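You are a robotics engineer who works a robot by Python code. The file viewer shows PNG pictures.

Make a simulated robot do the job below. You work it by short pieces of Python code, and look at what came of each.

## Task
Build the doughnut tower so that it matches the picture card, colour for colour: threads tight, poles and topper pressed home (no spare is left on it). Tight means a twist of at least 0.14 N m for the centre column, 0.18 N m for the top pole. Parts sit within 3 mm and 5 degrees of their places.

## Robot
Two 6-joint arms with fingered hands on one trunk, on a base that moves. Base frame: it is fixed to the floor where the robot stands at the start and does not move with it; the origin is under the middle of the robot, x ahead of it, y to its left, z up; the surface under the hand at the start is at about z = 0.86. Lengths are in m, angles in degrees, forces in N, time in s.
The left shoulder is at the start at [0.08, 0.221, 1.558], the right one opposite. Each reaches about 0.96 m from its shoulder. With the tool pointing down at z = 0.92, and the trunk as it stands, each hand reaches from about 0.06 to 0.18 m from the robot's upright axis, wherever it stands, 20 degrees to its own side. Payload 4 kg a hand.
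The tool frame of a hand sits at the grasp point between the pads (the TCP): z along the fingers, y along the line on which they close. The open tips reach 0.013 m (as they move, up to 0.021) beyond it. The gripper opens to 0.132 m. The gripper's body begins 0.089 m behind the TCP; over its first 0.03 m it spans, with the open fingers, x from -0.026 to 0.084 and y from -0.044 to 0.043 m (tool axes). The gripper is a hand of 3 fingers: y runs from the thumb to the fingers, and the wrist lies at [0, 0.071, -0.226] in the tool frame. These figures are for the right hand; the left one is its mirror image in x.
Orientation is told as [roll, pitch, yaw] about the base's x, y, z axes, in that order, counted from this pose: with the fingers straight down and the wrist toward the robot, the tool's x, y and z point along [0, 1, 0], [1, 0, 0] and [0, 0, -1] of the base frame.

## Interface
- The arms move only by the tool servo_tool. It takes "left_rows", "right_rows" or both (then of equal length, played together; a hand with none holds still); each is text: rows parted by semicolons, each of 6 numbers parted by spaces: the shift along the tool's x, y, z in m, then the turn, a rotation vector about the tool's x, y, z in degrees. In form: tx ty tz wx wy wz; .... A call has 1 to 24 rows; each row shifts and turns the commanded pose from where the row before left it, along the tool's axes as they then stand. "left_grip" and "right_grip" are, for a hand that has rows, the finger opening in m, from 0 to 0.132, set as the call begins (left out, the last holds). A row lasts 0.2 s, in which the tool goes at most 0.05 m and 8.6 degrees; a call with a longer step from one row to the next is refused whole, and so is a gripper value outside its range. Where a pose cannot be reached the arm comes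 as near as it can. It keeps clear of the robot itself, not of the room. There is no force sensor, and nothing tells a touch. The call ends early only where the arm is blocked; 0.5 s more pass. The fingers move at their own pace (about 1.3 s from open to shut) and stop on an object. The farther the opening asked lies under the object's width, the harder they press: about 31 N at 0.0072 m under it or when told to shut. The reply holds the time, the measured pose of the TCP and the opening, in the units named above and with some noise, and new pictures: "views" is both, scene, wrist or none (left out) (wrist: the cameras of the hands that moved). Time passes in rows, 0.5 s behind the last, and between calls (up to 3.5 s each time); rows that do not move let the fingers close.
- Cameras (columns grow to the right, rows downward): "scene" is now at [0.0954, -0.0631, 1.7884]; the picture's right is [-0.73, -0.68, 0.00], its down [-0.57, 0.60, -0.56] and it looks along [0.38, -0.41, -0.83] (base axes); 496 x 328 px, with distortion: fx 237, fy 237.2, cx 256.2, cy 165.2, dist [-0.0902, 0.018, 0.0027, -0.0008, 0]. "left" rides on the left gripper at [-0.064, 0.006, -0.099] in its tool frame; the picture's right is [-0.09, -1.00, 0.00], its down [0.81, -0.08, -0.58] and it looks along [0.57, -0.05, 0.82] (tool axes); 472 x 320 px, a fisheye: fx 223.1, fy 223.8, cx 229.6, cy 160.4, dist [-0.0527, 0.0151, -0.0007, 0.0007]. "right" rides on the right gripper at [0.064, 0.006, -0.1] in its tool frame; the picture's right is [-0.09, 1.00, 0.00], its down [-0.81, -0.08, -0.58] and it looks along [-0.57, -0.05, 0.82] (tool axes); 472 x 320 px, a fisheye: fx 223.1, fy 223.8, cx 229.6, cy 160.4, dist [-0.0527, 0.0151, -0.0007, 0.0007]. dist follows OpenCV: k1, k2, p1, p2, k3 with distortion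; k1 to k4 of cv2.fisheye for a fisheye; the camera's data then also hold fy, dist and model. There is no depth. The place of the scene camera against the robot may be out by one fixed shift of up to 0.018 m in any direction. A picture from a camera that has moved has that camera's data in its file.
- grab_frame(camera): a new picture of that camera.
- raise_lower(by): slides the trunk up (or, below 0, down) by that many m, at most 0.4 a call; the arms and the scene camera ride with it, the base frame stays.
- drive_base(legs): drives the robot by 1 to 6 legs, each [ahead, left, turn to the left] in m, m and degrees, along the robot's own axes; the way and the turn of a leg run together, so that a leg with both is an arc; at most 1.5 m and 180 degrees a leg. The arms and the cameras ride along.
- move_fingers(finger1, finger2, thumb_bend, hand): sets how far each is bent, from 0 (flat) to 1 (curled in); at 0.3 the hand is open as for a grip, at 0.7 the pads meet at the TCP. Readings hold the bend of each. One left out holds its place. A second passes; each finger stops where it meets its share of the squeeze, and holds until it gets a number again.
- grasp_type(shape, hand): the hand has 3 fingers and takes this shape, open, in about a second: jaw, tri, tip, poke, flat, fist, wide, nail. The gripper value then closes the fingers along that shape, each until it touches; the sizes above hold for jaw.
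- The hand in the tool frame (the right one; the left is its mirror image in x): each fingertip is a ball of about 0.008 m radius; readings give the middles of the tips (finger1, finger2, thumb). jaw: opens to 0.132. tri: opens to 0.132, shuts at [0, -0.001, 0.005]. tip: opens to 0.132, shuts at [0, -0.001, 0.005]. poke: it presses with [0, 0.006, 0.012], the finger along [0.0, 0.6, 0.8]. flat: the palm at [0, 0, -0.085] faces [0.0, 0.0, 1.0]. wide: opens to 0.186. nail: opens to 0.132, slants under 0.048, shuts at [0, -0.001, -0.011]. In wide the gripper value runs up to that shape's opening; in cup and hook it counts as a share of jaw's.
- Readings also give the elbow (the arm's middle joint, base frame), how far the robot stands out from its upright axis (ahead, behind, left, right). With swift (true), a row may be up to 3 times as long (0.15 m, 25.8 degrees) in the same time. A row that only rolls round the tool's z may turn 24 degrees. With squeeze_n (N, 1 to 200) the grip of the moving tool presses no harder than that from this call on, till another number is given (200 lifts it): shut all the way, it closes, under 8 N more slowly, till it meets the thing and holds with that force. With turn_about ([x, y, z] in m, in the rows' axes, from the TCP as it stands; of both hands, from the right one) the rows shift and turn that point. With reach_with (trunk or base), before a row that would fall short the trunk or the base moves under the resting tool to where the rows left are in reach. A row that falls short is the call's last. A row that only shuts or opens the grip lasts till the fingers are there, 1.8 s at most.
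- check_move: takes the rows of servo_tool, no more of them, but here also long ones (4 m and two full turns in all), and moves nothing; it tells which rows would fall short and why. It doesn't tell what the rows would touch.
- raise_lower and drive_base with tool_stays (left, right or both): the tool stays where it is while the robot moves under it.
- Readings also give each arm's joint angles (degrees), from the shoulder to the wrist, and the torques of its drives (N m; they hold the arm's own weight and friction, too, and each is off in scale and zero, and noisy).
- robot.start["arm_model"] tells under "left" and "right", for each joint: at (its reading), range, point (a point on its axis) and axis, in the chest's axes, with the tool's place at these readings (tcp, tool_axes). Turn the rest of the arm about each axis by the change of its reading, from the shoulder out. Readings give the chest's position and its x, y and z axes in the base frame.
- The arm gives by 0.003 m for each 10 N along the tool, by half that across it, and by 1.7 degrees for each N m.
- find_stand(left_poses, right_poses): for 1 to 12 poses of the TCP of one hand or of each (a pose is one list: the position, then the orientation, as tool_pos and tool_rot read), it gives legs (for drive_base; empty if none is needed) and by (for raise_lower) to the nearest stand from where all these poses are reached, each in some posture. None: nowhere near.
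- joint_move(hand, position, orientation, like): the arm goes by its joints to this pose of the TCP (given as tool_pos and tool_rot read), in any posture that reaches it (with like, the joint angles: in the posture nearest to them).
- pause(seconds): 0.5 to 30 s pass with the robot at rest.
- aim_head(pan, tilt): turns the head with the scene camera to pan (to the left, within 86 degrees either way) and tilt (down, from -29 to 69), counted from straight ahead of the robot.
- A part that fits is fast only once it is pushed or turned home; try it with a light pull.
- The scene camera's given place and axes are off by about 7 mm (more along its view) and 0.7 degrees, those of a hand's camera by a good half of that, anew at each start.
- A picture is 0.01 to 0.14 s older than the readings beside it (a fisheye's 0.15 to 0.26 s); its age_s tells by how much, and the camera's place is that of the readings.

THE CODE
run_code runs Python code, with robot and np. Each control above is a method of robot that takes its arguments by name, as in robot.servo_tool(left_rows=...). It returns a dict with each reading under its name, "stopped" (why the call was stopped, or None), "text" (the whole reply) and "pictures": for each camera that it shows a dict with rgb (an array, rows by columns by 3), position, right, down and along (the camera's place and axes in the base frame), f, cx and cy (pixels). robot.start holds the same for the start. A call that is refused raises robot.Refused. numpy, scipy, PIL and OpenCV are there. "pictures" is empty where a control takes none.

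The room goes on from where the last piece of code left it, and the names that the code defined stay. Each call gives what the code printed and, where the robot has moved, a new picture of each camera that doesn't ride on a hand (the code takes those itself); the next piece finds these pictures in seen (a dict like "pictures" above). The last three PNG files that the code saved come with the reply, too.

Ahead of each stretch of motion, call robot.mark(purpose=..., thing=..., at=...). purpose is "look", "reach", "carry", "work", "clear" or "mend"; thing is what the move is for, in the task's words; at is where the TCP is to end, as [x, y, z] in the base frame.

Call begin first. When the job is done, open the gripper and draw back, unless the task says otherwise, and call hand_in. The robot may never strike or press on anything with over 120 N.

Request:
begin()

```text
The code runs in /workdir/runs/start0.
t: 0.0
left_tool_pos: [0.6002, 0.2219, 0.941]
left_tool_rot: [0.0, -0.1, 0.0]
left_finger_gap: 0.1318
left_shape: jaw
left_bend: [0.3, 0.3, 0.3]
left_fingertips: [[-0.0125, 0.0743, 0.0043], [0.0124, 0.0737, 0.0037], [0.0001, -0.0744, 0.0039]]
left_joint angles: [0.0, 38.6, 0.0, 37.6, 0.0, -115.9, -0.1]
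left_joint torques: [-1.56, 17.85, 0.59, 6.87, -0.02, -0.67, 0.1]
left_elbow: [0.3447, 0.2231, 1.2898]
right_tool_pos: [0.6019, -0.2199, 0.942]
right_tool_rot: [0.0, 0.1, 0.0]
right_finger_gap: 0.1317
right_shape: jaw
right_bend: [0.3, 0.3, 0.3]
right_fingertips: [[0.0127, 0.0737, 0.0047], [-0.012, 0.0732, 0.0055], [-0.0007, -0.0751, 0.0039]]
right_joint angles: [0.0, 38.8, 0.0, 37.3, 0.0, -115.9, 0.0]
right_joint torques: [-0.4, 19.34, -0.69, 5.68, 0.09, -0.6, 0.14]
right_elbow: [0.3463, -0.2192, 1.2917]
trunk travel left (down, up): [-0.811, 0.029]
robot x, y, heading: [-0.0006, 0.0012, -0.1]
stands out: [0.726, 0.29, 0.292, 0.293]
chest position: [0.0063, -0.0003, 1.5574]
chest axes: [[1.0, 0.0, -0.0036], [0.0, 1.0, 0.0], [0.0036, 0.0, 1.0]]
head pan, tilt: [-46.8, 55.5]
at 0 s; pictures: scene
```

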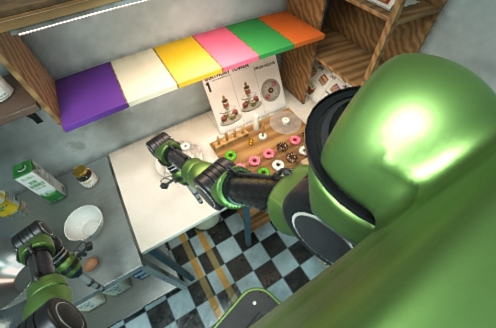

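```python
import numpy as np, cv2, json
from PIL import Image
print(robot.start.keys())
for k,v in robot.start.items():
    if k not in('pictures','text'): print(k, v)
def show(p,name,scale=2,crop=None):
    im=p['rgb'] if isinstance(p,dict) else p
    im=np.asarray(im).astype(np.uint8)
    if crop: im=im[crop[1]:crop[3],crop[0]:crop[2]]
    Image.fromarray(im).resize((int(im.shape[1]*scale),int(im.shape[0]*scale)),Image.LANCZOS).save(name)
P={}
for c in ['scene','left','right']:
    r=robot.grab_frame(camera=c)
    P[c]=r['pictures'][c]
    print(c,{k:v for k,v in P[c].items() if k!='rgb'})
    show(P[c],c+'.png',3)
```

```text
dict_keys(['stopped', 'text', 't', 'left_tool_pos', 'left_tool_rot', 'left_finger_gap', 'left_shape', 'left_bend', 'left_fingertips', 'left_joint angles', 'left_joint torques', 'left_elbow', 'right_tool_pos', 'right_tool_rot', 'right_finger_gap', 'right_shape', 'right_bend', 'right_fingertips', 'right_joint angles', 'right_joint torques', 'right_elbow', 'trunk travel left (down, up)', 'robot x, y, heading', 'stands out', 'chest position', 'chest axes', 'head pan, tilt', 'pictures', 'arm_model'])
stopped None
t 0.0
left_tool_pos [0.6002, 0.2219, 0.941]
left_tool_rot [0.0, -0.1, 0.0]
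left_finger_gap 0.1318
left_shape jaw
left_bend [0.3, 0.3, 0.3]
left_fingertips [[-0.0125, 0.0743, 0.0043], [0.0124, 0.0737, 0.0037], [0.0001, -0.0744, 0.0039]]
left_joint angles [0.0, 38.6, 0.0, 37.6, 0.0, -115.9, -0.1]
left_joint torques [-1.56, 17.85, 0.59, 6.87, -0.02, -0.67, 0.1]
left_elbow [0.3447, 0.2231, 1.2898]
right_tool_pos [0.6019, -0.2199, 0.942]
right_tool_rot [0.0, 0.1, 0.0]
right_finger_gap 0.1317
right_shape jaw
right_bend [0.3, 0.3, 0.3]
right_fingertips [[0.0127, 0.0737, 0.0047], [-0.012, 0.0732, 0.0055], [-0.0007, -0.0751, 0.0039]]
right_joint angles [0.0, 38.8, 0.0, 37.3, 0.0, -115.9, 0.0]
right_joint torques [-0.4, 19.34, -0.69, 5.68, 0.09, -0.6, 0.14]
right_elbow [0.3463, -0.2192, 1.2917]
trunk travel left (down, up) [-0.811, 0.029]
robot x, y, heading [-0.0006, 0.0012, -0.1]
stands out [0.726, 0.29, 0.292, 0.293]
chest position [0.0063, -0.0003, 1.5574]
chest axes [[1.0, 0.0, -0.0036], [0.0, 1.0, 0.0], [0.0036, 0.0, 1.0]]
head pan, tilt [-46.8, 55.5]
arm_model {'left': {'at': [0.02, 38.61, 0.0, 37.58, 0.01, -115.94, -0.09], 'range': [[-107.0, 107.0], [-66.0, 124.0], [0.0, 0.0], [2.0, 147.0], [-164.0, 164.0], [-115.0, 115.0], [-172.0, 172.0]], 'point': [[0.0741, 0.2209, 0.104], [0.0744, 0.2209, 0.0004], [0.1449, 0.2209, -0.0873], [0.339, 0.221, -0.268], [0.4365, 0.221, -0.3306], [0.6625, 0.2211, -0.3853], [0.618, 0.2211, -0.4393]], 'axis': [[-0.0036, 0.0, 1.0], [0.0004, -1.0, 0.0], [0.0, 0.0, 0.0], [0.0004, -1.0, 0.0], [-0.9719, -0.0004, 0.2353], [0.0004, -1.0, 0.0002], [0.6367, 0.0004, 0.7712]], 'slides': [False, False, False, False, False, False, False], 'tcp': [0.5936, 0.2209, -0.6115], 'tool_axes': [[0.0008, 1.0, -0.0012], [1.0, -0.0008, 0.008], [0.008, -0.0012, -1.0]]}, 'right': {'at': [0.0, 38.76, 0.0, 37.32, 0.0, -115.94, 0.0], 'range': [[-107.0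, 107.0], [-66.0, 124.0], [0.0, 0.0], [2.0, 147.0], [-164.0, 164.0], [-115.0, 115.0], [-172.0, 172.0]], 'point': [[0.0741, -0.2208, 0.104], [0.0744, -0.2208, 0.0004], [0.1452, -0.2208, -0.0871], [0.3397, -0.2208, -0.2673], [0.437, -0.2208, -0.3301], [0.663, -0.2208, -0.3853], [0.6183, -0.2208, -0.4392]], 'axis': [[0.0036, 0.0, -1.0], [0.0, -1.0, 0.0], [0.0, 0.0, 0.0], [0.0, -1.0, 0.0], [0.9715, 0.0, -0.2371], [0.0, -1.0, 0.0001], [-0.6382, -0.0001, -0.7699]], 'slides': [False, False, False, False, False, False, False], 'tcp': [0.5936, -0.2208, -0.6113], 'tool_axes': [[0.0, 1.0, -0.0001], [1.0, 0.0, 0.006], [0.006, -0.0001, -1.0]]}}
scene {'position': array([ 0.0954, -0.0631,  1.7884]), 'right': array([-0.7295, -0.684 ,  0.0026]), 'down': array([-0.5659,  0.6014, -0.5639]), 'along': array([ 0.3842, -0.4129, -0.8258]), 'f': 237.0, 'cx': 256.2, 'cy': 165.2, 'fy': 237.2, 'dist': array([-0.0902,  0.018 ,  0.0027, -0.0008,  0.    ]), 'model': 'radial', 'age_s': 0.054}
left {'position': array([0.6065, 0.1566, 1.0408]), 'right': array([-9.958e-01, -9.200e-02, -5.000e-04]), 'down': array([-0.0755,  0.8148,  0.5748]), 'along': array([-0.0524,  0.5723, -0.8183]), 'f': 223.1, 'cx': 229.6, 'cy': 160.4, 'fy': 223.8, 'dist': array([-0.0527,  0.0151, -0.0007,  0.0007]), 'model': 'fisheye', 'age_s': 0.248}
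right {'position': array([ 0.6068, -0.157 ,  1.0406]), 'right': array([ 9.957e-01, -9.250e-02, -9.000e-04]), 'down': array([-0.0751, -0.8146,  0.575 ]), 'along': array([-0.0539, -0.5725, -0.8182]), 'f': 223.1, 'cx': 229.6, 'cy': 160.4, 'fy': 223.8, 'dist': array([-0.0527,  0.0151, -0.0007,  0.0007]), 'model': 'fisheye', 'age_s': 0.183}
at 0 s; pictures: scene.png, left.png, right.png
```

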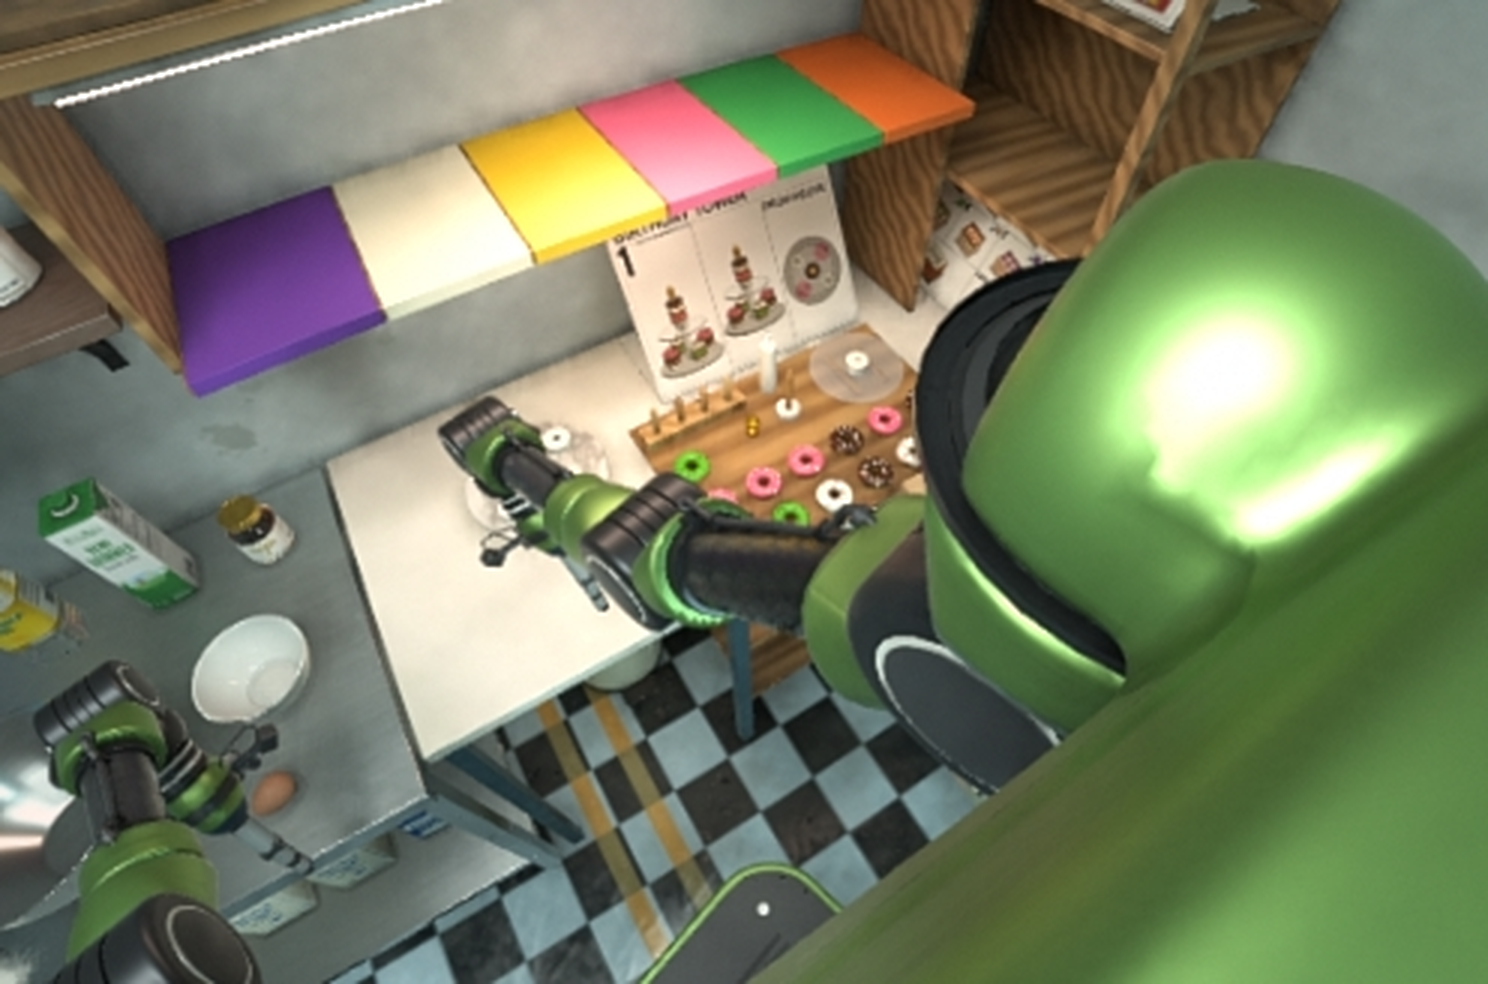

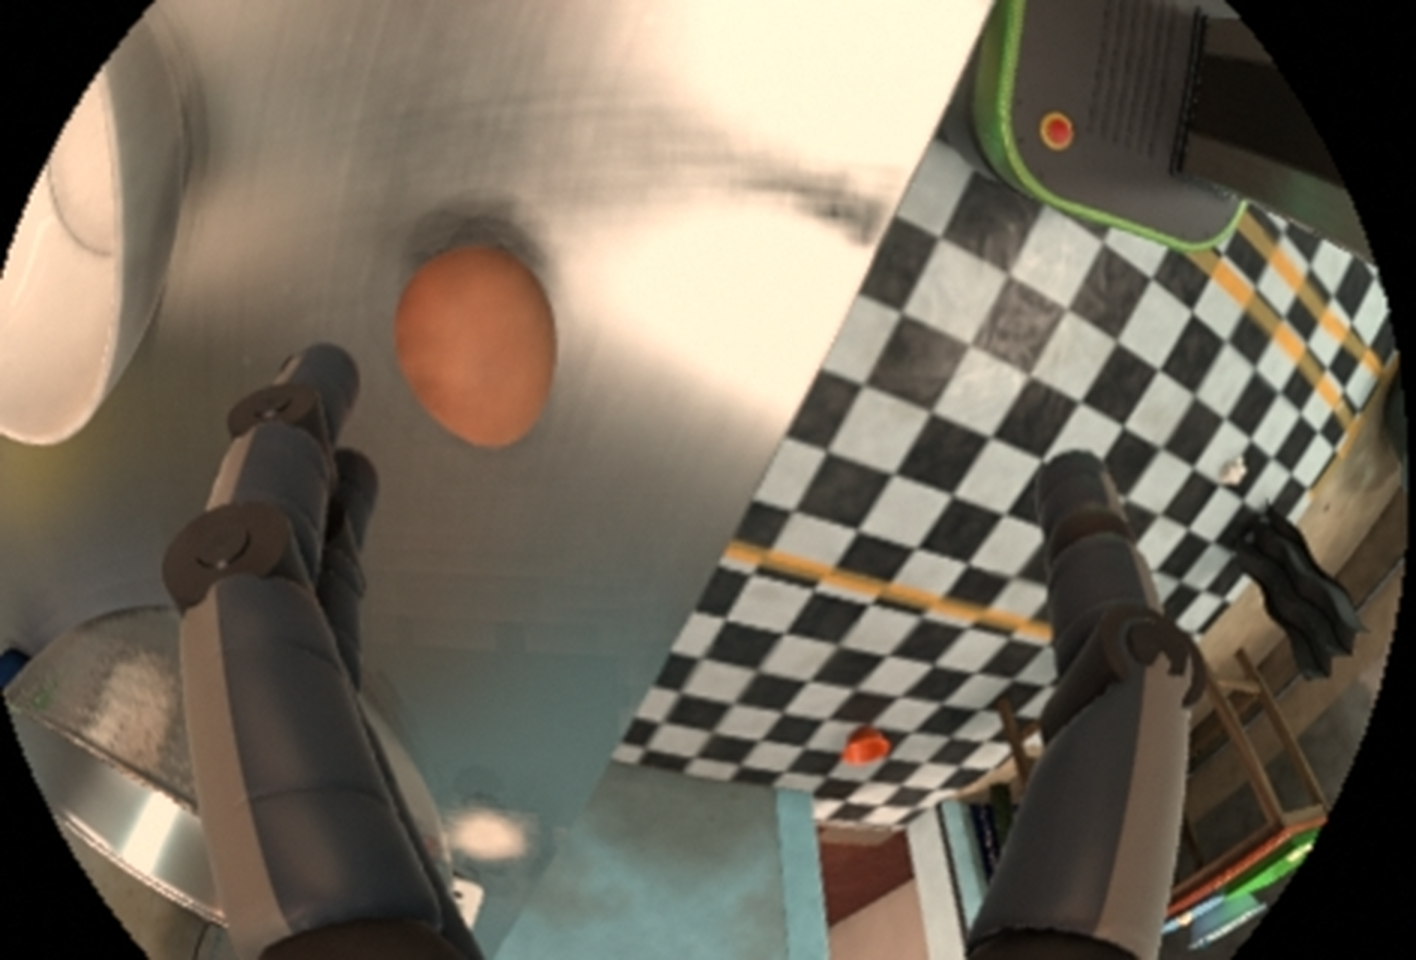

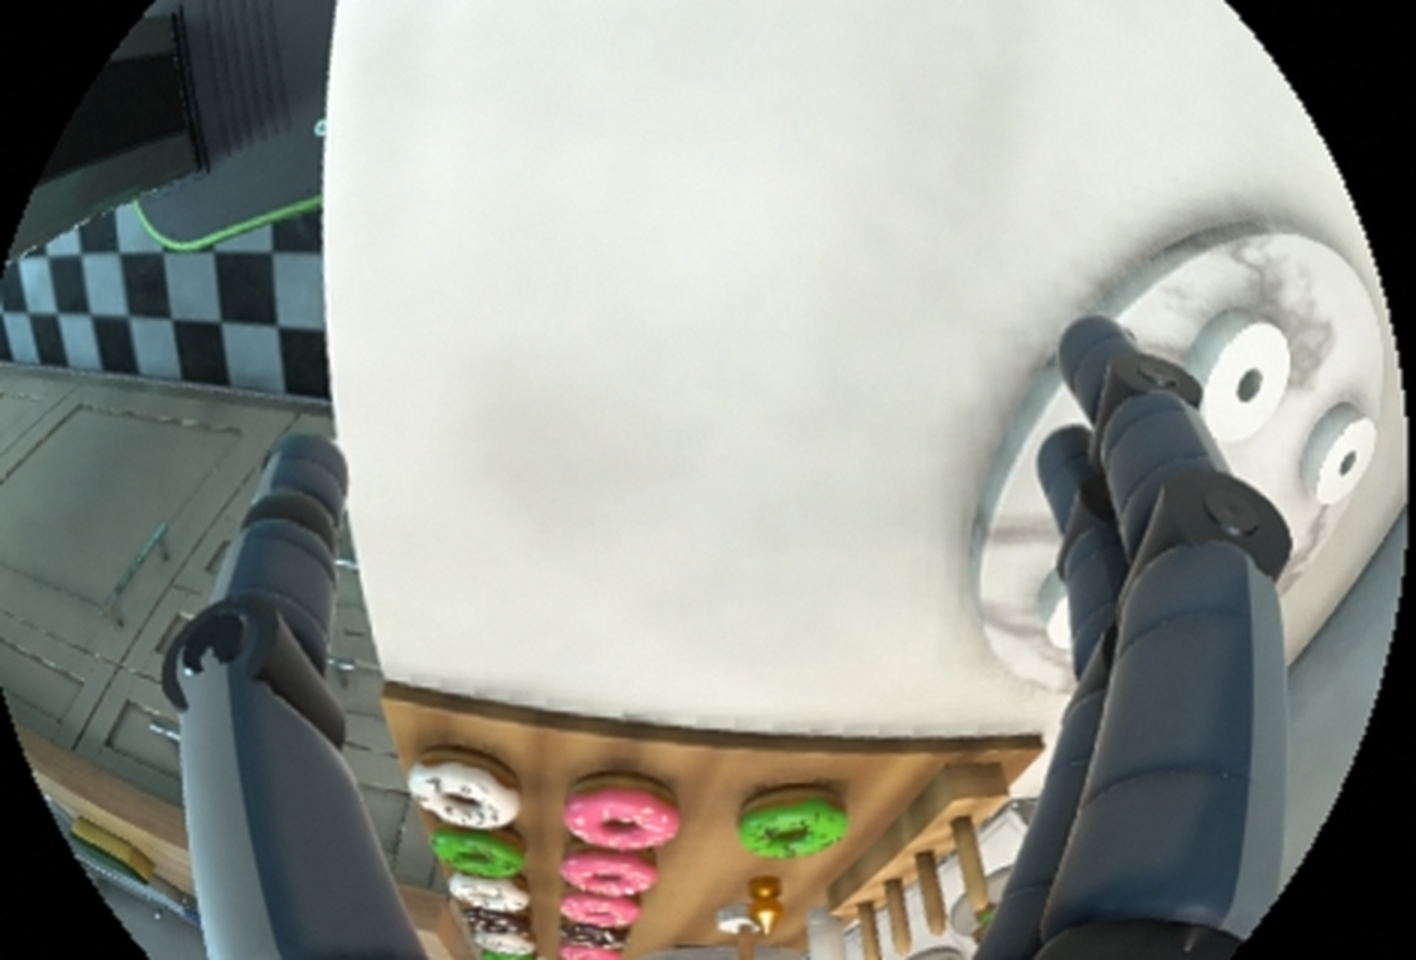

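```python
def undist(p,u,v):
    K=np.array([[p['f'],0,p['cx']],[0,p['fy'],p['cy']],[0,0,1.]])
    pts=np.array([[[u,v]]],float)
    if p['model']=='fisheye':
        x=(u-p['cx'])/p['f']; y=(v-p['cy'])/p['fy']
        td=np.hypot(x,y); k=p['dist']; t=td
        for _ in range(30):
            t=t-(t*(1+k[0]*t**2+k[1]*t**4+k[2]*t**6+k[3]*t**8)-td)/(1+3*k[0]*t**2+5*k[1]*t**4+7*k[2]*t**6+9*k[3]*t**8)
        if td<1e-9: return np.array([0,0,1.])
        return np.array([np.sin(t)*x/td,np.sin(t)*y/td,np.cos(t)])
    q=cv2.undistortPointsIter(pts,K,np.array(p['dist']),None,None,(3,100,1e-9))[0,0]
    d=np.array([q[0],q[1],1]); return d/np.linalg.norm(d)
def camR(p):
    R=np.stack([p['right'],p['down'],p['along']],1)
    U,_,Vt=np.linalg.svd(R); return U@Vt
def ray(p,u,v): return camR(p)@undist(p,u,v)
def onz(p,u,v,z):
    d=ray(p,u,v); return p['position']+d*(z-p['position'][2])/d[2]
def proj(p,X):
    X=np.atleast_2d(X); c=(X-p['position'])@camR(p)
    if p['model']=='fisheye':
        r=np.hypot(c[:,0],c[:,1]); t=np.arctan2(r,c[:,2]); k=p['dist']
        td=t*(1+k[0]*t**2+k[1]*t**4+k[2]*t**6+k[3]*t**8); r=np.maximum(r,1e-12)
        return np.stack([p['cx']+p['f']*td*c[:,0]/r,p['cy']+p['fy']*td*c[:,1]/r],1)
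    x=c[:,0]/c[:,2]; y=c[:,1]/c[:,2]; k1,k2,p1,p2,k3=p['dist']; r2=x*x+y*y
    s=1+k1*r2+k2*r2**2+k3*r2**3
    xd=x*s+2*p1*x*y+p2*(r2+2*x*x); yd=y*s+p1*(r2+2*y*y)+2*p2*x*y
    return np.stack([p['cx']+p['f']*xd,p['cy']+p['fy']*yd],1)
def tri(obs):
    A=np.zeros((3,3));b=np.zeros(3)
    for p,u,v in obs:
        d=ray(p,u,v); M=np.eye(3)-np.outer(d,d); A+=M;b+=M@p['position']
    X=np.linalg.solve(A,b)
    return X,[np.round(proj(p,X)[0]-[u,v],1) for p,u,v in obs]
def avg(cam,n=6):
    ps=[robot.grab_frame(camera=cam)['pictures'][cam] for _ in range(n)]
    p=dict(ps[-1]); p['rgb']=np.mean([q['rgb'].astype(float) for q in ps],0)
    for k in['position','right','down','along']: p[k]=np.mean([q[k] for q in ps],0)
    return p
S0=avg('scene',8)
show(S0,'a.png',8,(190,45,320,185))
s=S0
for n,(u,v),z in [('tab corner front L',(430,760),.86),('back L',(330,465),.86),('trayBL',(630,432),.87),('trayBR',(865,325),.87),('green',(692,465),.885),('disc',(856,362),.88),('card BL',(665,400),.86),('card BR',(858,322),.86),('socket',(556,438),.89),('edge',(660,632),.86),('side wall',(910,308),.86)]:
    print(n,onz(s,u/3,v/3,z).round(3))
r=P['right']
for n,(u,v),z in [('sock',(1248,383),.89),('sock2',(1347,462),.89),('green',(792,828),.885),('white',(462,797),.885),('tray FL',(385,695),.87),('trayBL',(1042,750),.87)]:
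    print(n,onz(r,u/3,v/3,z).round(3))
```

```text
tab corner front L [0.564 0.072 0.86 ]
back L [ 1.109 -0.068  0.86 ]
trayBL [ 0.78  -0.457  0.87 ]
trayBR [ 0.657 -0.932  0.87 ]
green [ 0.644 -0.474  0.885]
disc [ 0.602 -0.835  0.88 ]
card BL [ 0.798 -0.551  0.86 ]
card BR [ 0.678 -0.939  0.86 ]
socket [ 0.844 -0.358  0.89 ]
edge [ 0.48  -0.254  0.86 ]
side wall [ 0.63  -1.042  0.86 ]
sock [ 0.79  -0.239  0.89 ]
sock2 [ 0.888 -0.279  0.89 ]
green [ 0.631 -0.5    0.885]
white [ 0.458 -0.458  0.885]
tray FL [ 0.44  -0.387  0.87 ]
trayBL [ 0.78  -0.482  0.87 ]
at 0 s; pictures: a.png
```

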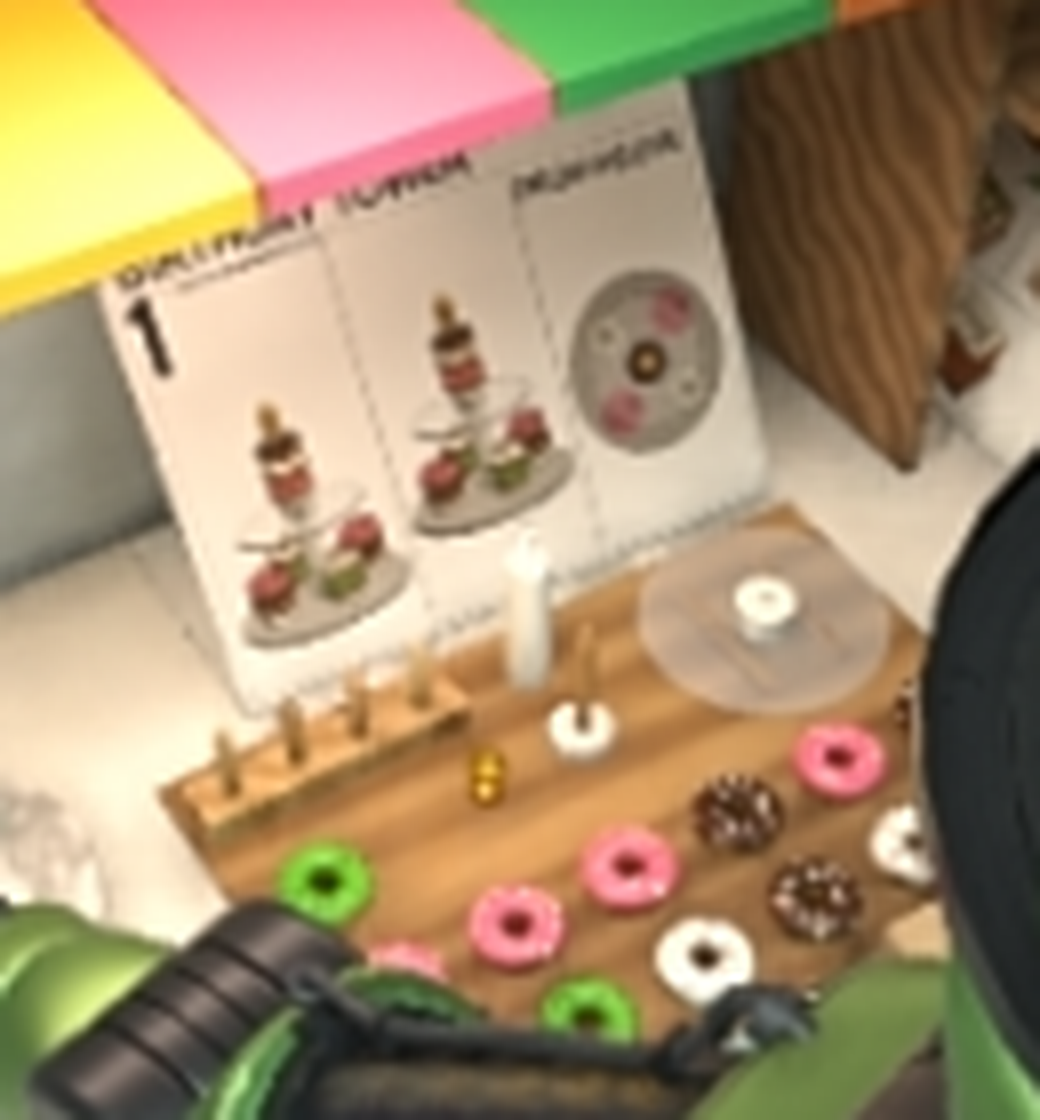

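```python
from scipy.spatial.transform import Rotation as Rot
from scipy.optimize import least_squares
np.set_printoptions(precision=4,suppress=True,linewidth=160)
AM=robot.start['arm_model']
R0=np.array([[0,1,0],[1,0,0],[0,0,-1.]]).T
def rpy2R(r): return Rot.from_euler('xyz',r,degrees=True).as_matrix()@R0
def R2rpy(R): return Rot.from_matrix(R@R0.T).as_euler('xyz',degrees=True)
def fk(h,q,pts=False):
    m=AM[h]; R=np.eye(3); t=np.zeros(3); P_=[]
    for i in range(7):
        p=np.array(m['point'][i]); P_.append(R@p+t)
        if i==2: continue
        a=np.array(m['axis'][i]); a=a/np.linalg.norm(a)
        Ri=Rot.from_rotvec(a*np.radians(q[i]-m['at'][i])).as_matrix()
        t=t+R@(p-Ri@p); R=R@Ri
    T=np.array(m['tool_axes']).T
    U,_,Vt=np.linalg.svd(T);T=U@Vt
    if pts: return R@np.array(m['tcp'])+t,R@T,P_
    return R@np.array(m['tcp'])+t,R@T
IDX=[0,1,3,4,5,6]
def ik(h,p,R,q0):
    lo=np.array([AM[h]['range'][i][0] for i in IDX]);hi=np.array([AM[h]['range'][i][1] for i in IDX])
    def full(x):
        q=np.zeros(7);q[IDX]=x;return q
    def f(x):
        pp,RR=fk(h,full(x)); return np.r_[(pp-p)*1000,np.degrees(Rot.from_matrix(RR@R.T).as_rotvec())*3]
    r=least_squares(f,np.clip(np.array(q0,float)[IDX],lo+.01,hi-.01),bounds=(lo,hi),max_nfev=60)
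    return full(r.x),np.linalg.norm(r.fun)
a=np.radians(-14.5); nT=np.array([np.cos(a),np.sin(a),0]); lT=np.array([-np.sin(a),np.cos(a),0])
def onplane(p,u,v,n,d):
    r=ray(p,u,v); return p['position']+r*(d-n@p['position'])/(n@r)
dw=nT@np.array([1.109,-0.068,0]); print('wall',dw,'front',nT@np.array([.564,.072,0]))
for n,(u,v) in [('awn back L',(167,240)),('awn back R',(862,35)),('light',(60,100)),('light2',(440,2))]:
    X=onplane(s,u/3,v/3,nT,dw); print(n,X,nT@X,lT@X)
XL=onplane(s,167/3,240/3,nT,dw);XR=onplane(s,862/3,35/3,nT,dw)
for n,(u,v),Y in [('awn front L',(192,385),XL),('awn front R',(972,103),XR)]:
    X=onplane(s,u/3,v/3,lT,lT@Y); print(n,X,nT@X,lT@X)
for n,(u,v),z in [('tab corner front L',(430,760),.86),('trayBL',(630,432),.87),('trayBR',(865,325),.87),('disc',(856,362),.88),('card BL',(665,400),.86),('card BR',(858,322),.86),('socket',(556,438),.89),('side wall',(910,308),.86)]:
    X=onz(s,u/3,v/3,z);print(n,nT@X,lT@X)
for X in [(0.79,-0.239,0),(0.888,-0.279,0),(.44,-.387,0),(.78,-.482,0)]: print(nT@X,lT@X)
```

```text
wall 1.0907015734550234 front 0.528007908881333
awn back L [ 1.1053 -0.0825  1.3044] 1.0907015734550232 0.1968710899251158
awn back R [ 0.8447 -1.0901  1.2906] 1.0907015734550234 -0.8438830971851469
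light [ 1.1051 -0.0832  1.476 ] 1.0907015734550232 0.19612606108627653
light2 [ 1.0047 -0.4713  1.4697] 1.0907015734550234 -0.20473227191693613
awn front L [ 0.836  -0.0128  1.2973] 0.8125576376182766 0.1968710899251158
awn front R [ 0.5866 -1.0234  1.2886] 0.8241494815181745 -0.8438830971851468
tab corner front L 0.5276829949849924 0.21116496147921848
trayBL 0.8693147649023215 -0.24768333777012935
trayBR 0.8694843887173997 -0.7379623314264008
disc 0.7919307793526398 -0.6579729500626778
card BL 0.910066520325412 -0.3335650016152699
card BR 0.891615744555437 -0.7392099968459777
socket 0.9069212592377691 -0.13490788271957
side wall 0.8706772412882536 -0.8507968616828446
0.8246774568677167 -0.033587082847358986
0.9295711257869489 -0.047775748065148095
0.5228820233354362 -0.26450593504237346
0.8758383214491648 -0.2713507594997836
at 0 s; pictures: none, as the robot has not moved
```

```python
from scipy.spatial.transform import Slerp
TA=np.radians(-14.5)
RT=np.array([[np.cos(TA),-np.sin(TA),0],[np.sin(TA),np.cos(TA),0],[0,0,1]])
def W(n,l,z): return RT@np.array([n,l,z])
def T(X): return np.asarray(X)@RT
def ori(psi,tau,h='right',world=False):
    ps=np.radians(psi)+(0 if world else TA); t=np.radians(tau)
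    z=np.array([np.sin(t)*np.cos(ps),np.sin(t)*np.sin(ps),-np.cos(t)])
    x=np.array([np.cos(t)*np.cos(ps),np.cos(t)*np.sin(ps),np.sin(t)])
    if h=='left': x=-x
    return np.stack([x,np.cross(z,x),z],1)
last=dict(robot.start)
def pose(h,r=None):
    r=r or last
    return np.array(r[h+'_tool_pos']),rpy2R(r[h+'_tool_rot'])
CMD={h:pose(h) for h in('left','right')}
def seg(p0,Ra,p1,Rb,v=0.04,w=7.5,n=None,ease=True):
    ang=np.degrees(Rot.from_matrix(Ra.T@Rb).magnitude()); d=np.linalg.norm(p1-p0)
    k=1.3 if ease else 1
    if n is None: n=max(1,int(np.ceil(k*max(d/v,ang/w))))
    sl=Slerp([0,1],Rot.from_matrix([Ra,Rb])); out=[]
    for i in range(1,n+1):
        u=i/n
        if ease: u=0.45*u+0.55*(3*u*u-2*u**3)
        out.append((p0+(p1-p0)*u,sl(u).as_matrix()))
    return out
def rows(start,path):
    p,R=start; o=[]
    for p1,R1 in path:
        t=R.T@(p1-p); w=np.degrees(Rot.from_matrix(R.T@R1).as_rotvec())
        o.append(' '.join('%.5f'%x for x in t)+' '+' '.join('%.3f'%x for x in w)); p,R=p1,R1
    return '; '.join(o)
def chest(r=None):
    r=r or last
    C=np.array(r['chest axes']).T; U,_,Vt=np.linalg.svd(C)
    return np.array(r['chest position']),U@Vt
def sim(h,path,q0=None,ch=None,verbose=True,every=1):
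    cp,cR=ch or chest(); q=np.array(last[h+'_joint angles']) if q0 is None else q0; qs=[]
    for i,(p,R) in enumerate(path):
        q,e=ik(h,cR.T@(p-cp),cR.T@R,q); qs.append(q)
        if verbose and (i%every==0 or i==len(path)-1 or e>1):
            _,_,J=fk(h,q,True); print(i,np.round(q[IDX]),'err %.1f'%e,'elbow',T(cR@J[3]+cp).round(3),'wrist',T(cR@J[5]+cp).round(3))
    return qs
pr=seg(*CMD['right'],np.array([0.47,-0.19,1.10]),ori(-12,72,'right',True),n=20)
pl=seg(*CMD['left'],np.array([0.40,0.22,1.10]),ori(-25,68,'left',True),n=20)
sim('right',pr,every=2); sim('left',pl,every=2)
print(robot.check_move(right_rows=rows(CMD['right'],pr),left_rows=rows(CMD['left'],pl))['text'])
for n,(u,v),z in [('leg',(745,738),0),('bucket',(620,685),0),('leg2',(578,840),0),('leg3',(555,865),0),('base corner',(775,868),0.25),('grey edge',(425,795),.86),('grey edge',(310,870),.86),('bowl',(250,665),.92),('milk',(70,510),1.05)]:
    print(n,T(onz(s,u/3,v/3,z)))
```

```text
0 [   1.   39.   37.    2. -115.    1.] err 4.7 elbow [ 0.39  -0.13   1.289] wrist [ 0.704 -0.053  1.17 ]
1 [   2.   36.   42.    5. -115.    3.] err 12.9 elbow [ 0.38  -0.137  1.278] wrist [ 0.698 -0.064  1.171]
2 [   3.   29.   55.    9. -115.    6.] err 19.5 elbow [ 0.344 -0.149  1.248] wrist [ 0.673 -0.08   1.176]
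3 [   4.   22.   67.   14. -115.   10.] err 20.3 elbow [ 0.308 -0.161  1.225] wrist [ 0.644 -0.097  1.185]
4 [   5.   18.   75.   18. -115.   14.] err 17.0 elbow [ 0.283 -0.169  1.212] wrist [ 0.622 -0.113  1.195]
5 [   7.   14.   82.   23. -115.   17.] err 10.8 elbow [ 0.262 -0.176  1.204] wrist [ 0.603 -0.128  1.204]
6 [   8.   11.   87.   27. -115.   21.] err 2.4 elbow [ 0.244 -0.181  1.197] wrist [ 0.586 -0.143  1.213]
8 [  11.    3.   99.   36. -108.   27.] err 0.0 elbow [ 0.189 -0.19   1.185] wrist [ 0.531 -0.169  1.217]
10 [ 13.  -6. 108.  42. -96.  31.] err 0.0 elbow [ 0.129 -0.194  1.181] wrist [ 0.471 -0.184  1.214]
12 [ 13. -15. 115.  48. -82.  33.] err 0.0 elbow [ 0.07  -0.195  1.186] wrist [ 0.414 -0.188  1.204]
14 [ 11. -23. 119.  54. -66.  34.] err 0.0 elbow [ 0.021 -0.2    1.198] wrist [ 0.364 -0.181  1.193]
16 [  7. -29. 120.  59. -49.  33.] err 0.0 elbow [-0.014 -0.214  1.211] wrist [ 0.326 -0.167  1.181]
18 [  1. -32. 121.  64. -35.  32.] err 0.0 elbow [-0.031 -0.235  1.221] wrist [ 0.3   -0.152  1.173]
19 [ -2. -33. 121.  66. -29.  32.] err 0.0 elbow [-0.034 -0.244  1.224] wrist [ 0.291 -0.146  1.17 ]
0 [   1.   39.   36.    2. -115.    0.] err 5.9 elbow [0.279 0.304 1.29 ] wrist [0.589 0.39  1.167]
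1 [   2.   38.   37.    4. -115.    0.] err 15.2 elbow [0.275 0.308 1.288] wrist [0.584 0.4   1.166]
2 [   3.   36.   42.    7. -115.    1.] err 26.0 elbow [0.26  0.31  1.274] wrist [0.57  0.41  1.165]
3 [   5.   22.   65.   12. -115.    4.] err 32.7 elbow [0.191 0.293 1.225] wrist [0.512 0.405 1.175]
4 [   6.   17.   75.   16. -115.    6.] err 35.0 elbow [0.158 0.286 1.21 ] wrist [0.478 0.408 1.183]
5 [   8.   12.   82.   21. -115.    8.] err 34.9 elbow [0.132 0.28  1.2  ] wrist [0.449 0.413 1.189]
6 [  10.    9.   88.   25. -115.   10.] err 33.1 elbow [0.109 0.274 1.193] wrist [0.421 0.418 1.195]
7 [  13.    5.   93.   30. -115.   12.] err 30.1 elbow [0.088 0.267 1.188] wrist [0.394 0.424 1.2  ]
8 [  15.    2.   97.   35. -115.   13.] err 26.1 elbow [0.069 0.26  1.184] wrist [0.367 0.429 1.204]
9 [  18.   -1.  101.   40. -115.   15.] err 21.4 elbow [0.051 0.252 1.182] wrist [0.342 0.434 1.208]
10 [  20.   -3.  105.   44. -115.   16.] err 16.4 elbow [0.036 0.243 1.181] wrist [0.317 0.439 1.21 ]
11 [  23.   -6.  107.   49. -115.   16.] err 11.4 elbow [0.021 0.232 1.181] wrist [0.292 0.443 1.21 ]
12 [  26.   -9.  110.   53. -115.   16.] err 6.6 elbow [0.008 0.221 1.181] wrist [0.267 0.446 1.209]
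13 [  30.  -11.  112.   57. -115.   16.] err 2.3 elbow [-0.003  0.209  1.182] wrist [0.244 0.448 1.207]
14 [  33.  -14.  113.   61. -114.   16.] err 0.0 elbow [-0.013  0.195  1.184] wrist [0.221 0.446 1.204]
16 [  38.  -19.  116.   67. -112.   14.] err 0.0 elbow [-0.031  0.164  1.191] wrist [0.179 0.436 1.195]
18 [  42.  -23.  118.   72. -111.   13.] err 0.0 elbow [-0.04   0.138  1.198] wrist [0.149 0.425 1.187]
19 [  44.  -25.  118.   73. -111.   12.] err 0.0 elbow [-0.042  0.129  1.201] wrist [0.139 0.421 1.185]
left hand would fall short: row 1, 2, 3, 4, 5, 6, 7, 8, 9, 10, 11, 12, 13, 14, 15, 16, 17, 18, 19, 20 (row 1: joint 5 at its end (1 is at the shoulder); short by 0.007 m and 2.0 degrees; another posture of the arm reaches the last pose; with reach_with the robot looks for a place from which the rows are in reach)
right hand would fall short: row 1, 2, 3, 4, 5, 6, 7, 8, 9, 10, 11, 12, 13, 14, 15, 16, 17, 18, 19 (row 1: joint 5 at its end (1 is at the shoulder); short by 0.006 m and 3.0 degrees; another posture of the arm reaches the last pose; with reach_with the robot looks for a place from which the rows are in reach)
left fingertips at the last pose, as now bent (base frame): [[0.438, 0.283, 1.112], [0.43, 0.286, 1.09], [0.37, 0.15, 1.101]]
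right fingertips at the last pose, as now bent (base frame): [[0.459, -0.265, 1.112], [0.452, -0.263, 1.089], [0.486, -0.118, 1.101]]
leg [ 0.5527 -0.2549  0.    ]
bucket [ 0.8413 -0.0508  0.    ]
leg2 [0.5552 0.1995 0.    ]
leg3 [0.5336 0.2679 0.    ]
base corner [ 0.241  -0.1413  0.25  ]
grey edge [0.4888 0.2309 0.86  ]
grey edge [0.4768 0.3835 0.86  ]
bowl [0.7467 0.3692 0.92  ]
milk [1.0159 0.4938 1.05  ]
at 0 s; pictures: scene
```

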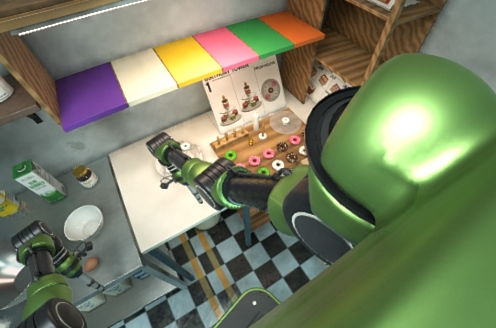

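```python
def jpath(h,p1,R1,n=None,qseed=None,q0=None,start=None,v=0.042,w=7.6):
    cp,cR=chest(); q0=np.array(last[h+'_joint angles'],float) if q0 is None else q0
    q1,e=ik(h,cR.T@(p1-cp),cR.T@R1,q0 if qseed is None else qseed)
    assert e<1,(e,q1)
    p0,Ra=start or CMD[h]
    pf,Rf=fk(h,q0); dp=p0-(cR@pf+cp); dR=Rot.from_matrix(Ra@(cR@Rf).T).as_rotvec()
    def make(n):
        out=[]
        for i in range(1,n+1):
            u=i/n; u=0.45*u+0.55*(3*u*u-2*u**3)
            p,R=fk(h,q0+(q1-q0)*u)
            out.append((cR@p+cp+dp*(1-u),Rot.from_rotvec(dp*0+dR*(1-u)).as_matrix()@cR@R))
        return out
    if n: return make(n)
    for n in range(2,60):
        o=make(n); pp=[(p0,Ra)]+o
        if max(np.linalg.norm(a[0]-b[0]) for a,b in zip(pp,pp[1:]))<v and max(np.degrees(Rot.from_matrix(a[1].T@b[1]).magnitude()) for a,b in zip(pp,pp[1:]))<w: return o
pr=jpath('right',np.array([0.47,-0.19,1.10]),ori(-12,72,'right',True),qseed=[0,-30,0,120,60,-30,30])
pl=jpath('left',np.array([0.44,0.25,1.10]),ori(5,65,'left',True),qseed=[20,-30,0,120,60,-60,20])
print(len(pr),len(pl))
n=max(len(pr),len(pl))
pr=jpath('right',np.array([0.47,-0.19,1.10]),ori(-12,72,'right',True),n,qseed=[0,-30,0,120,60,-30,30])
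pl=jpath('left',np.array([0.44,0.25,1.10]),ori(5,65,'left',True),n,qseed=[20,-30,0,120,60,-60,20])
for a,b in zip(pr,pl): print(a[0],b[0])
sim('right',pr,every=4); sim('left',pl,every=4)
print(robot.check_move(right_rows=rows(CMD['right'],pr),left_rows=rows(CMD['left'],pl))['text'])
```

```text
21 19
[ 0.6035 -0.2138  0.9327] [0.5987 0.2223 0.9334]
[ 0.6054 -0.2061  0.9221] [0.5966 0.2227 0.9246]
[ 0.6072 -0.1971  0.9112] [0.5938 0.2232 0.9155]
[ 0.6088 -0.1869  0.9012] [0.5903 0.2236 0.9068]
[ 0.6098 -0.1763  0.893 ] [0.586  0.2241 0.8994]
[ 0.61   -0.1655  0.8876] [0.5808 0.2246 0.894 ]
[ 0.609  -0.1553  0.8858] [0.5747 0.2251 0.8912]
[ 0.6066 -0.1463  0.8879] [0.5677 0.2259 0.8917]
[ 0.6025 -0.1389  0.8942] [0.5598 0.2268 0.8956]
[ 0.5966 -0.1336  0.9045] [0.5509 0.228  0.9032]
[ 0.5888 -0.1308  0.9185] [0.5411 0.2295 0.9143]
[ 0.5792 -0.1306  0.9356] [0.5306 0.2312 0.9286]
[ 0.568  -0.1328  0.9551] [0.5195 0.2332 0.9458]
[ 0.5554 -0.1373  0.9761] [0.508  0.2355 0.9653]
[ 0.542  -0.1437  0.9976] [0.4963 0.2378 0.9863]
[ 0.5281 -0.1513  1.019 ] [0.4848 0.2402 1.0081]
[ 0.5143 -0.1598  1.0394] [0.4738 0.2426 1.0298]
[ 0.5011 -0.1684  1.0583] [0.4635 0.2448 1.0507]
[ 0.489  -0.1766  1.0749] [0.4542 0.2468 1.0698]
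[ 0.4785 -0.184   1.0889] [0.4463 0.2486 1.0865]
[ 0.47 -0.19  1.1 ] [0.44 0.25 1.1 ]
0 [  -0.   39.   36.    2. -112.    1.] err 0.0 elbow [ 0.39  -0.127  1.29 ] wrist [ 0.699 -0.046  1.161]
4 [ -1.  26.  51.  12. -99.   6.] err 0.0 elbow [ 0.327 -0.142  1.239] wrist [ 0.642 -0.058  1.126]
8 [ -1.  10.  71.  27. -80.  13.] err 0.0 elbow [ 0.231 -0.167  1.194] wrist [ 0.55  -0.078  1.1  ]
12 [ -2.  -8.  91.  43. -59.  21.] err 0.0 elbow [ 0.12  -0.198  1.181] wrist [ 0.442 -0.105  1.103]
16 [ -2. -23. 109.  57. -41.  27.] err 0.0 elbow [ 0.024 -0.226  1.198] wrist [ 0.349 -0.13   1.135]
20 [ -2. -33. 121.  66. -29.  32.] err 0.0 elbow [-0.034 -0.244  1.224] wrist [ 0.291 -0.146  1.17 ]
0 [   1.   38.   37.    2. -113.    0.] err 0.0 elbow [0.275 0.303 1.286] wrist [0.584 0.388 1.161]
4 [   5.   26.   52.   13. -106.    5.] err 0.0 elbow [0.21  0.301 1.237] wrist [0.517 0.413 1.131]
8 [ 12.  10.  73.  28. -96.  11.] err 0.0 elbow [0.113 0.278 1.194] wrist [0.412 0.426 1.11 ]
12 [ 19.  -8.  94.  45. -85.  17.] err 0.0 elbow [0.012 0.227 1.181] wrist [0.295 0.412 1.12 ]
16 [ 25. -23. 113.  59. -75.  23.] err 0.0 elbow [-0.064  0.163  1.198] wrist [0.201 0.379 1.158]
20 [ 29. -33. 125.  69. -69.  26.] err 0.0 elbow [-0.103  0.115  1.222] wrist [0.147 0.351 1.195]
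left hand would fall short: row 18, 19, 20, 21 (row 18: the arm would meet the robot's body; short by 0.011 m and 2.0 degrees; no clear posture reaches the last pose from here; it does with the base 0.071 m ahead and 0.071 to the left; it does with the tool turned by [-6.0, -1.0, -14.0] degrees about the base axes; with reach_with the robot looks for a place from which the rows are in reach)
left fingertips at the last pose, as now bent (base frame): [[0.441, 0.324, 1.111], [0.431, 0.323, 1.09], [0.448, 0.175, 1.101]]
right fingertips at the last pose, as now bent (base frame): [[0.459, -0.265, 1.112], [0.452, -0.263, 1.089], [0.486, -0.118, 1.101]]
at 0 s; pictures: scene
```

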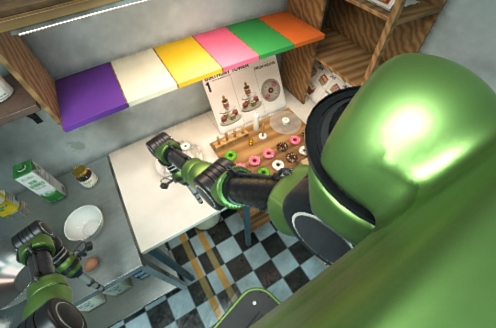

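```python
def liftpath(h,p1,R1,n,qseed):
    jp=jpath(h,p1,R1,n,qseed=qseed); p0=CMD[h][0]; out=[]
    for i,(p,R) in enumerate(jp):
        u=(i+1)/n; u=0.3*u+0.7*(3*u*u-2*u**3)
        out.append((p0+(p1-p0)*u,R))
    return out
n=20
pr=liftpath('right',np.array([0.47,-0.19,1.26]),ori(-15,70,'right',True),n,[0,-30,0,120,60,-30,30])
pl=liftpath('left',np.array([0.46,0.24,1.26]),ori(8,70,'left',True),n,[20,-30,0,120,60,-60,20])
sim('right',pr,every=4); sim('left',pl,every=4)
print(max(np.degrees(Rot.from_matrix(a[1].T@b[1]).magnitude()) for a,b in zip(pr,pr[1:])),max(np.degrees(Rot.from_matrix(a[1].T@b[1]).magnitude()) for a,b in zip(pl,pl[1:])))
print(robot.check_move(right_rows=rows(CMD['right'],pr),left_rows=rows(CMD['left'],pl))['text'])
```

```text
Traceback (most recent call last):
  File "code6", line 9, in <module>
    pr=liftpath('right',np.array([0.47,-0.19,1.26]),ori(-15,70,'right',True),n,[0,-30,0,120,60,-30,30])
  File "code6", line 3, in liftpath
    jp=jpath(h,p1,R1,n,qseed=qseed); p0=CMD[h][0]; out=[]
  File "code5", line 5, in jpath
    assert e<1,(e,q1)
           ^^^
AssertionError: (np.float64(1.2911672615942038), array([ -6.0715, -29.9874,   0.    , 147.    ,  28.0241, -46.5037,  77.3865]))
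at 0 s; pictures: none, as the robot has not moved
```

```python
n=19
pr=liftpath('right',np.array([0.50,-0.19,1.20]),ori(-15,65,'right',True),n,[0,-30,0,120,60,-30,30])
pl=liftpath('left',np.array([0.48,0.24,1.20]),ori(8,62,'left',True),n,[20,-30,0,120,60,-60,20])
sim('right',pr,every=4); sim('left',pl,every=4)
print(max(np.degrees(Rot.from_matrix(a[1].T@b[1]).magnitude()) for a,b in zip(pr,pr[1:])),max(np.degrees(Rot.from_matrix(a[1].T@b[1]).magnitude()) for a,b in zip(pl,pl[1:])))
print(robot.check_move(right_rows=rows(CMD['right'],pr),left_rows=rows(CMD['left'],pl))['text'])
```

```text
0 [  -0.   38.   40.    1. -115.    2.] err 5.8 elbow [ 0.384 -0.128  1.283] wrist [ 0.699 -0.046  1.172]
1 [  -0.   32.   51.    2. -115.    5.] err 14.1 elbow [ 0.355 -0.135  1.258] wrist [ 0.679 -0.05   1.178]
2 [  -0.   24.   66.    4. -115.    9.] err 16.4 elbow [ 0.314 -0.145  1.23 ] wrist [ 0.645 -0.057  1.192]
3 [  -1.   19.   76.    5. -115.   13.] err 13.6 elbow [ 0.285 -0.153  1.215] wrist [ 0.617 -0.063  1.208]
4 [  -1.   15.   85.    7. -115.   18.] err 7.8 elbow [ 0.262 -0.159  1.205] wrist [ 0.594 -0.068  1.224]
8 [  -2.   -0.  112.   15. -102.   40.] err 0.0 elbow [ 0.167 -0.184  1.182] wrist [ 0.486 -0.092  1.272]
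12 [ -3. -14. 129.  21. -77.  60.] err 0.0 elbow [ 0.081 -0.21   1.185] wrist [ 0.393 -0.112  1.293]
16 [ -4. -23. 136.  28. -54.  74.] err 0.0 elbow [ 0.027 -0.23   1.198] wrist [ 0.339 -0.124  1.297]
18 [ -4. -26. 137.  31. -47.  76.] err 0.0 elbow [ 0.013 -0.235  1.203] wrist [ 0.327 -0.128  1.295]
0 [   1.   38.   39.    1. -115.    2.] err 6.3 elbow [0.273 0.301 1.284] wrist [0.587 0.386 1.17 ]
1 [   1.   33.   48.    4. -115.    4.] err 15.7 elbow [0.251 0.298 1.264] wrist [0.571 0.387 1.174]
2 [   2.   25.   64.    6. -115.    7.] err 20.8 elbow [0.206 0.288 1.233] wrist [0.534 0.383 1.187]
3 [   3.   19.   75.    9. -115.   11.] err 20.7 elbow [0.174 0.28  1.215] wrist [0.503 0.382 1.202]
4 [   4.   15.   84.   13. -115.   16.] err 17.5 elbow [0.149 0.275 1.205] wrist [0.476 0.381 1.218]
5 [   5.   11.   91.   16. -115.   20.] err 12.2 elbow [0.128 0.27  1.197] wrist [0.451 0.382 1.234]
6 [   6.    8.   98.   20. -115.   25.] err 5.3 elbow [0.11  0.266 1.192] wrist [0.428 0.384 1.251]
8 [   8.    2.  110.   27. -110.   35.] err 0.0 elbow [0.067 0.253 1.184] wrist [0.373 0.381 1.276]
12 [ 13. -12. 129.  38. -92.  49.] err 0.0 elbow [-0.016  0.214  1.183] wrist [0.271 0.363 1.302]
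16 [ 17. -23. 138.  49. -74.  56.] err 0.0 elbow [-0.07   0.177  1.197] wrist [0.208 0.346 1.308]
18 [ 18. -25. 139.  54. -69.  57.] err 0.0 elbow [-0.084  0.166  1.202] wrist [0.193 0.342 1.306]
8.528172683595093 7.789952147102817
left hand would fall short: row 1, 2, 3, 4, 5, 6, 7, 8, 9, 10, 11, 12, 13, 14, 15, 16, 17, 18 (row 1: joint 5 at its end (1 is at the shoulder); short by 0.007 m and 3.0 degrees; another posture of the arm reaches the last pose; with reach_with the robot looks for a place from which the rows are in reach)
right hand would fall short: row 1, 2, 3, 4, 5, 6, 7, 8, 9, 10, 11, 12, 13, 14, 15, 16, 17, 19 (row 1: joint 5 at its end (1 is at the shoulder); short by 0.006 m and 3.0 degrees; another posture of the arm reaches the last pose; with reach_with the robot looks for a place from which the rows are in reach)
left fingertips at the last pose, as now bent (base frame): [[0.478, 0.314, 1.211], [0.467, 0.313, 1.189], [0.492, 0.166, 1.201]]
right fingertips at the last pose, as now bent (base frame): [[0.486, -0.265, 1.21], [0.476, -0.262, 1.189], [0.519, -0.119, 1.2]]
at 0 s; pictures: scene
```

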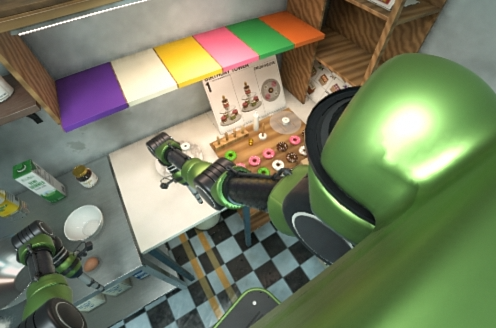

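```python
def liftpath(h,p1,R1,n,qseed,lead):
    p0,Ra=CMD[h]; sl=Slerp([0,1],Rot.from_matrix([Ra,R1])); out=[]
    for i in range(n):
        u=(i+1)/n; up=3*u*u-2*u**3; ur=0.4*u+0.6*up
        ex=Rot.from_euler('y',-lead*np.sin(np.pi*u)*(1-0.3*u),degrees=True).as_matrix()
        out.append((p0+(p1-p0)*up,ex@sl(ur).as_matrix()))
    return out
n=19
pr=liftpath('right',np.array([0.50,-0.20,1.14]),ori(-15,68,'right',True),n,None,18)
pl=liftpath('left',np.array([0.49,0.24,1.14]),ori(8,62,'left',True),n,None,20)
sim('right',pr,every=4); sim('left',pl,every=4)
def steps(st,path):
    pp=[st]+path
    return max(np.linalg.norm(a[0]-b[0]) for a,b in zip(pp,pp[1:])),max(np.degrees(Rot.from_matrix(a[1].T@b[1]).magnitude()) for a,b in zip(pp,pp[1:]))
print(steps(CMD['right'],pr),steps(CMD['left'],pl))
print(robot.check_move(right_rows=rows(CMD['right'],pr),left_rows=rows(CMD['left'],pl))['text'])
```

```text
0 [   1.   35.   44.    2. -115.    2.] err 2.7 elbow [ 0.372 -0.135  1.272] wrist [ 0.692 -0.056  1.172]
1 [   2.   29.   56.    5. -115.    4.] err 4.1 elbow [ 0.341 -0.146  1.247] wrist [ 0.67  -0.071  1.179]
4 [   6.   13.   83.   18. -111.   11.] err 0.0 elbow [ 0.256 -0.175  1.202] wrist [ 0.596 -0.124  1.203]
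8 [ 12.  -5. 106.  38. -93.  21.] err 0.0 elbow [ 0.141 -0.194  1.181] wrist [ 0.484 -0.181  1.21 ]
12 [ 13. -19. 118.  53. -68.  29.] err 0.0 elbow [ 0.045 -0.197  1.191] wrist [ 0.388 -0.186  1.207]
16 [  3. -28. 126.  53. -43.  46.] err 0.0 elbow [-0.004 -0.222  1.208] wrist [ 0.333 -0.153  1.217]
18 [ -2. -28. 127.  44. -36.  58.] err 0.0 elbow [-0.005 -0.235  1.21 ] wrist [ 0.324 -0.137  1.224]
0 [   1.   34.   45.    2. -115.    1.] err 3.1 elbow [0.257 0.298 1.269] wrist [0.575 0.386 1.171]
1 [   2.   28.   57.    5. -115.    3.] err 4.1 elbow [0.224 0.293 1.244] wrist [0.548 0.389 1.178]
4 [   7.   13.   83.   17. -111.    9.] err 0.0 elbow [0.138 0.279 1.201] wrist [0.458 0.405 1.203]
8 [ 16.  -3. 105.  38. -99.  17.] err 0.0 elbow [0.038 0.243 1.181] wrist [0.334 0.417 1.214]
12 [ 22. -16. 118.  55. -83.  26.] err 0.0 elbow [-0.032  0.194  1.187] wrist [0.244 0.396 1.219]
16 [ 20. -25. 127.  60. -67.  40.] err 0.0 elbow [-0.078  0.165  1.201] wrist [0.205 0.358 1.237]
18 [ 17. -26. 129.  57. -62.  48.] err 0.0 elbow [-0.088  0.166  1.204] wrist [0.203 0.344 1.246]
(np.float64(0.017633978840115104), np.float64(8.230628764458501)) (np.float64(0.01799870678959043), np.float64(7.716473833193808))
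left hand would fall short: row 1, 2, 3, 4, 5, 6, 7, 8, 9, 10, 11, 12, 13, 14, 15, 16 (row 1: joint 5 at its end (1 is at the shoulder); short by 0.003 m and 4.0 degrees; another posture of the arm reaches the last pose; with reach_with the robot looks for a place from which the rows are in reach)
right hand would fall short: row 1, 2, 3, 4, 5, 6, 7, 8, 9, 10, 11, 12, 13, 14, 15 (row 1: joint 5 at its end (1 is at the shoulder); short by 0.003 m and 4.0 degrees; another posture of the arm reaches the last pose; with reach_with the robot looks for a place from which the rows are in reach)
left fingertips at the last pose, as now bent (base frame): [[0.488, 0.314, 1.151], [0.477, 0.312, 1.13], [0.502, 0.165, 1.141]]
right fingertips at the last pose, as now bent (base frame): [[0.486, -0.275, 1.151], [0.477, -0.272, 1.129], [0.519, -0.129, 1.14]]
at 0 s; pictures: scene
```

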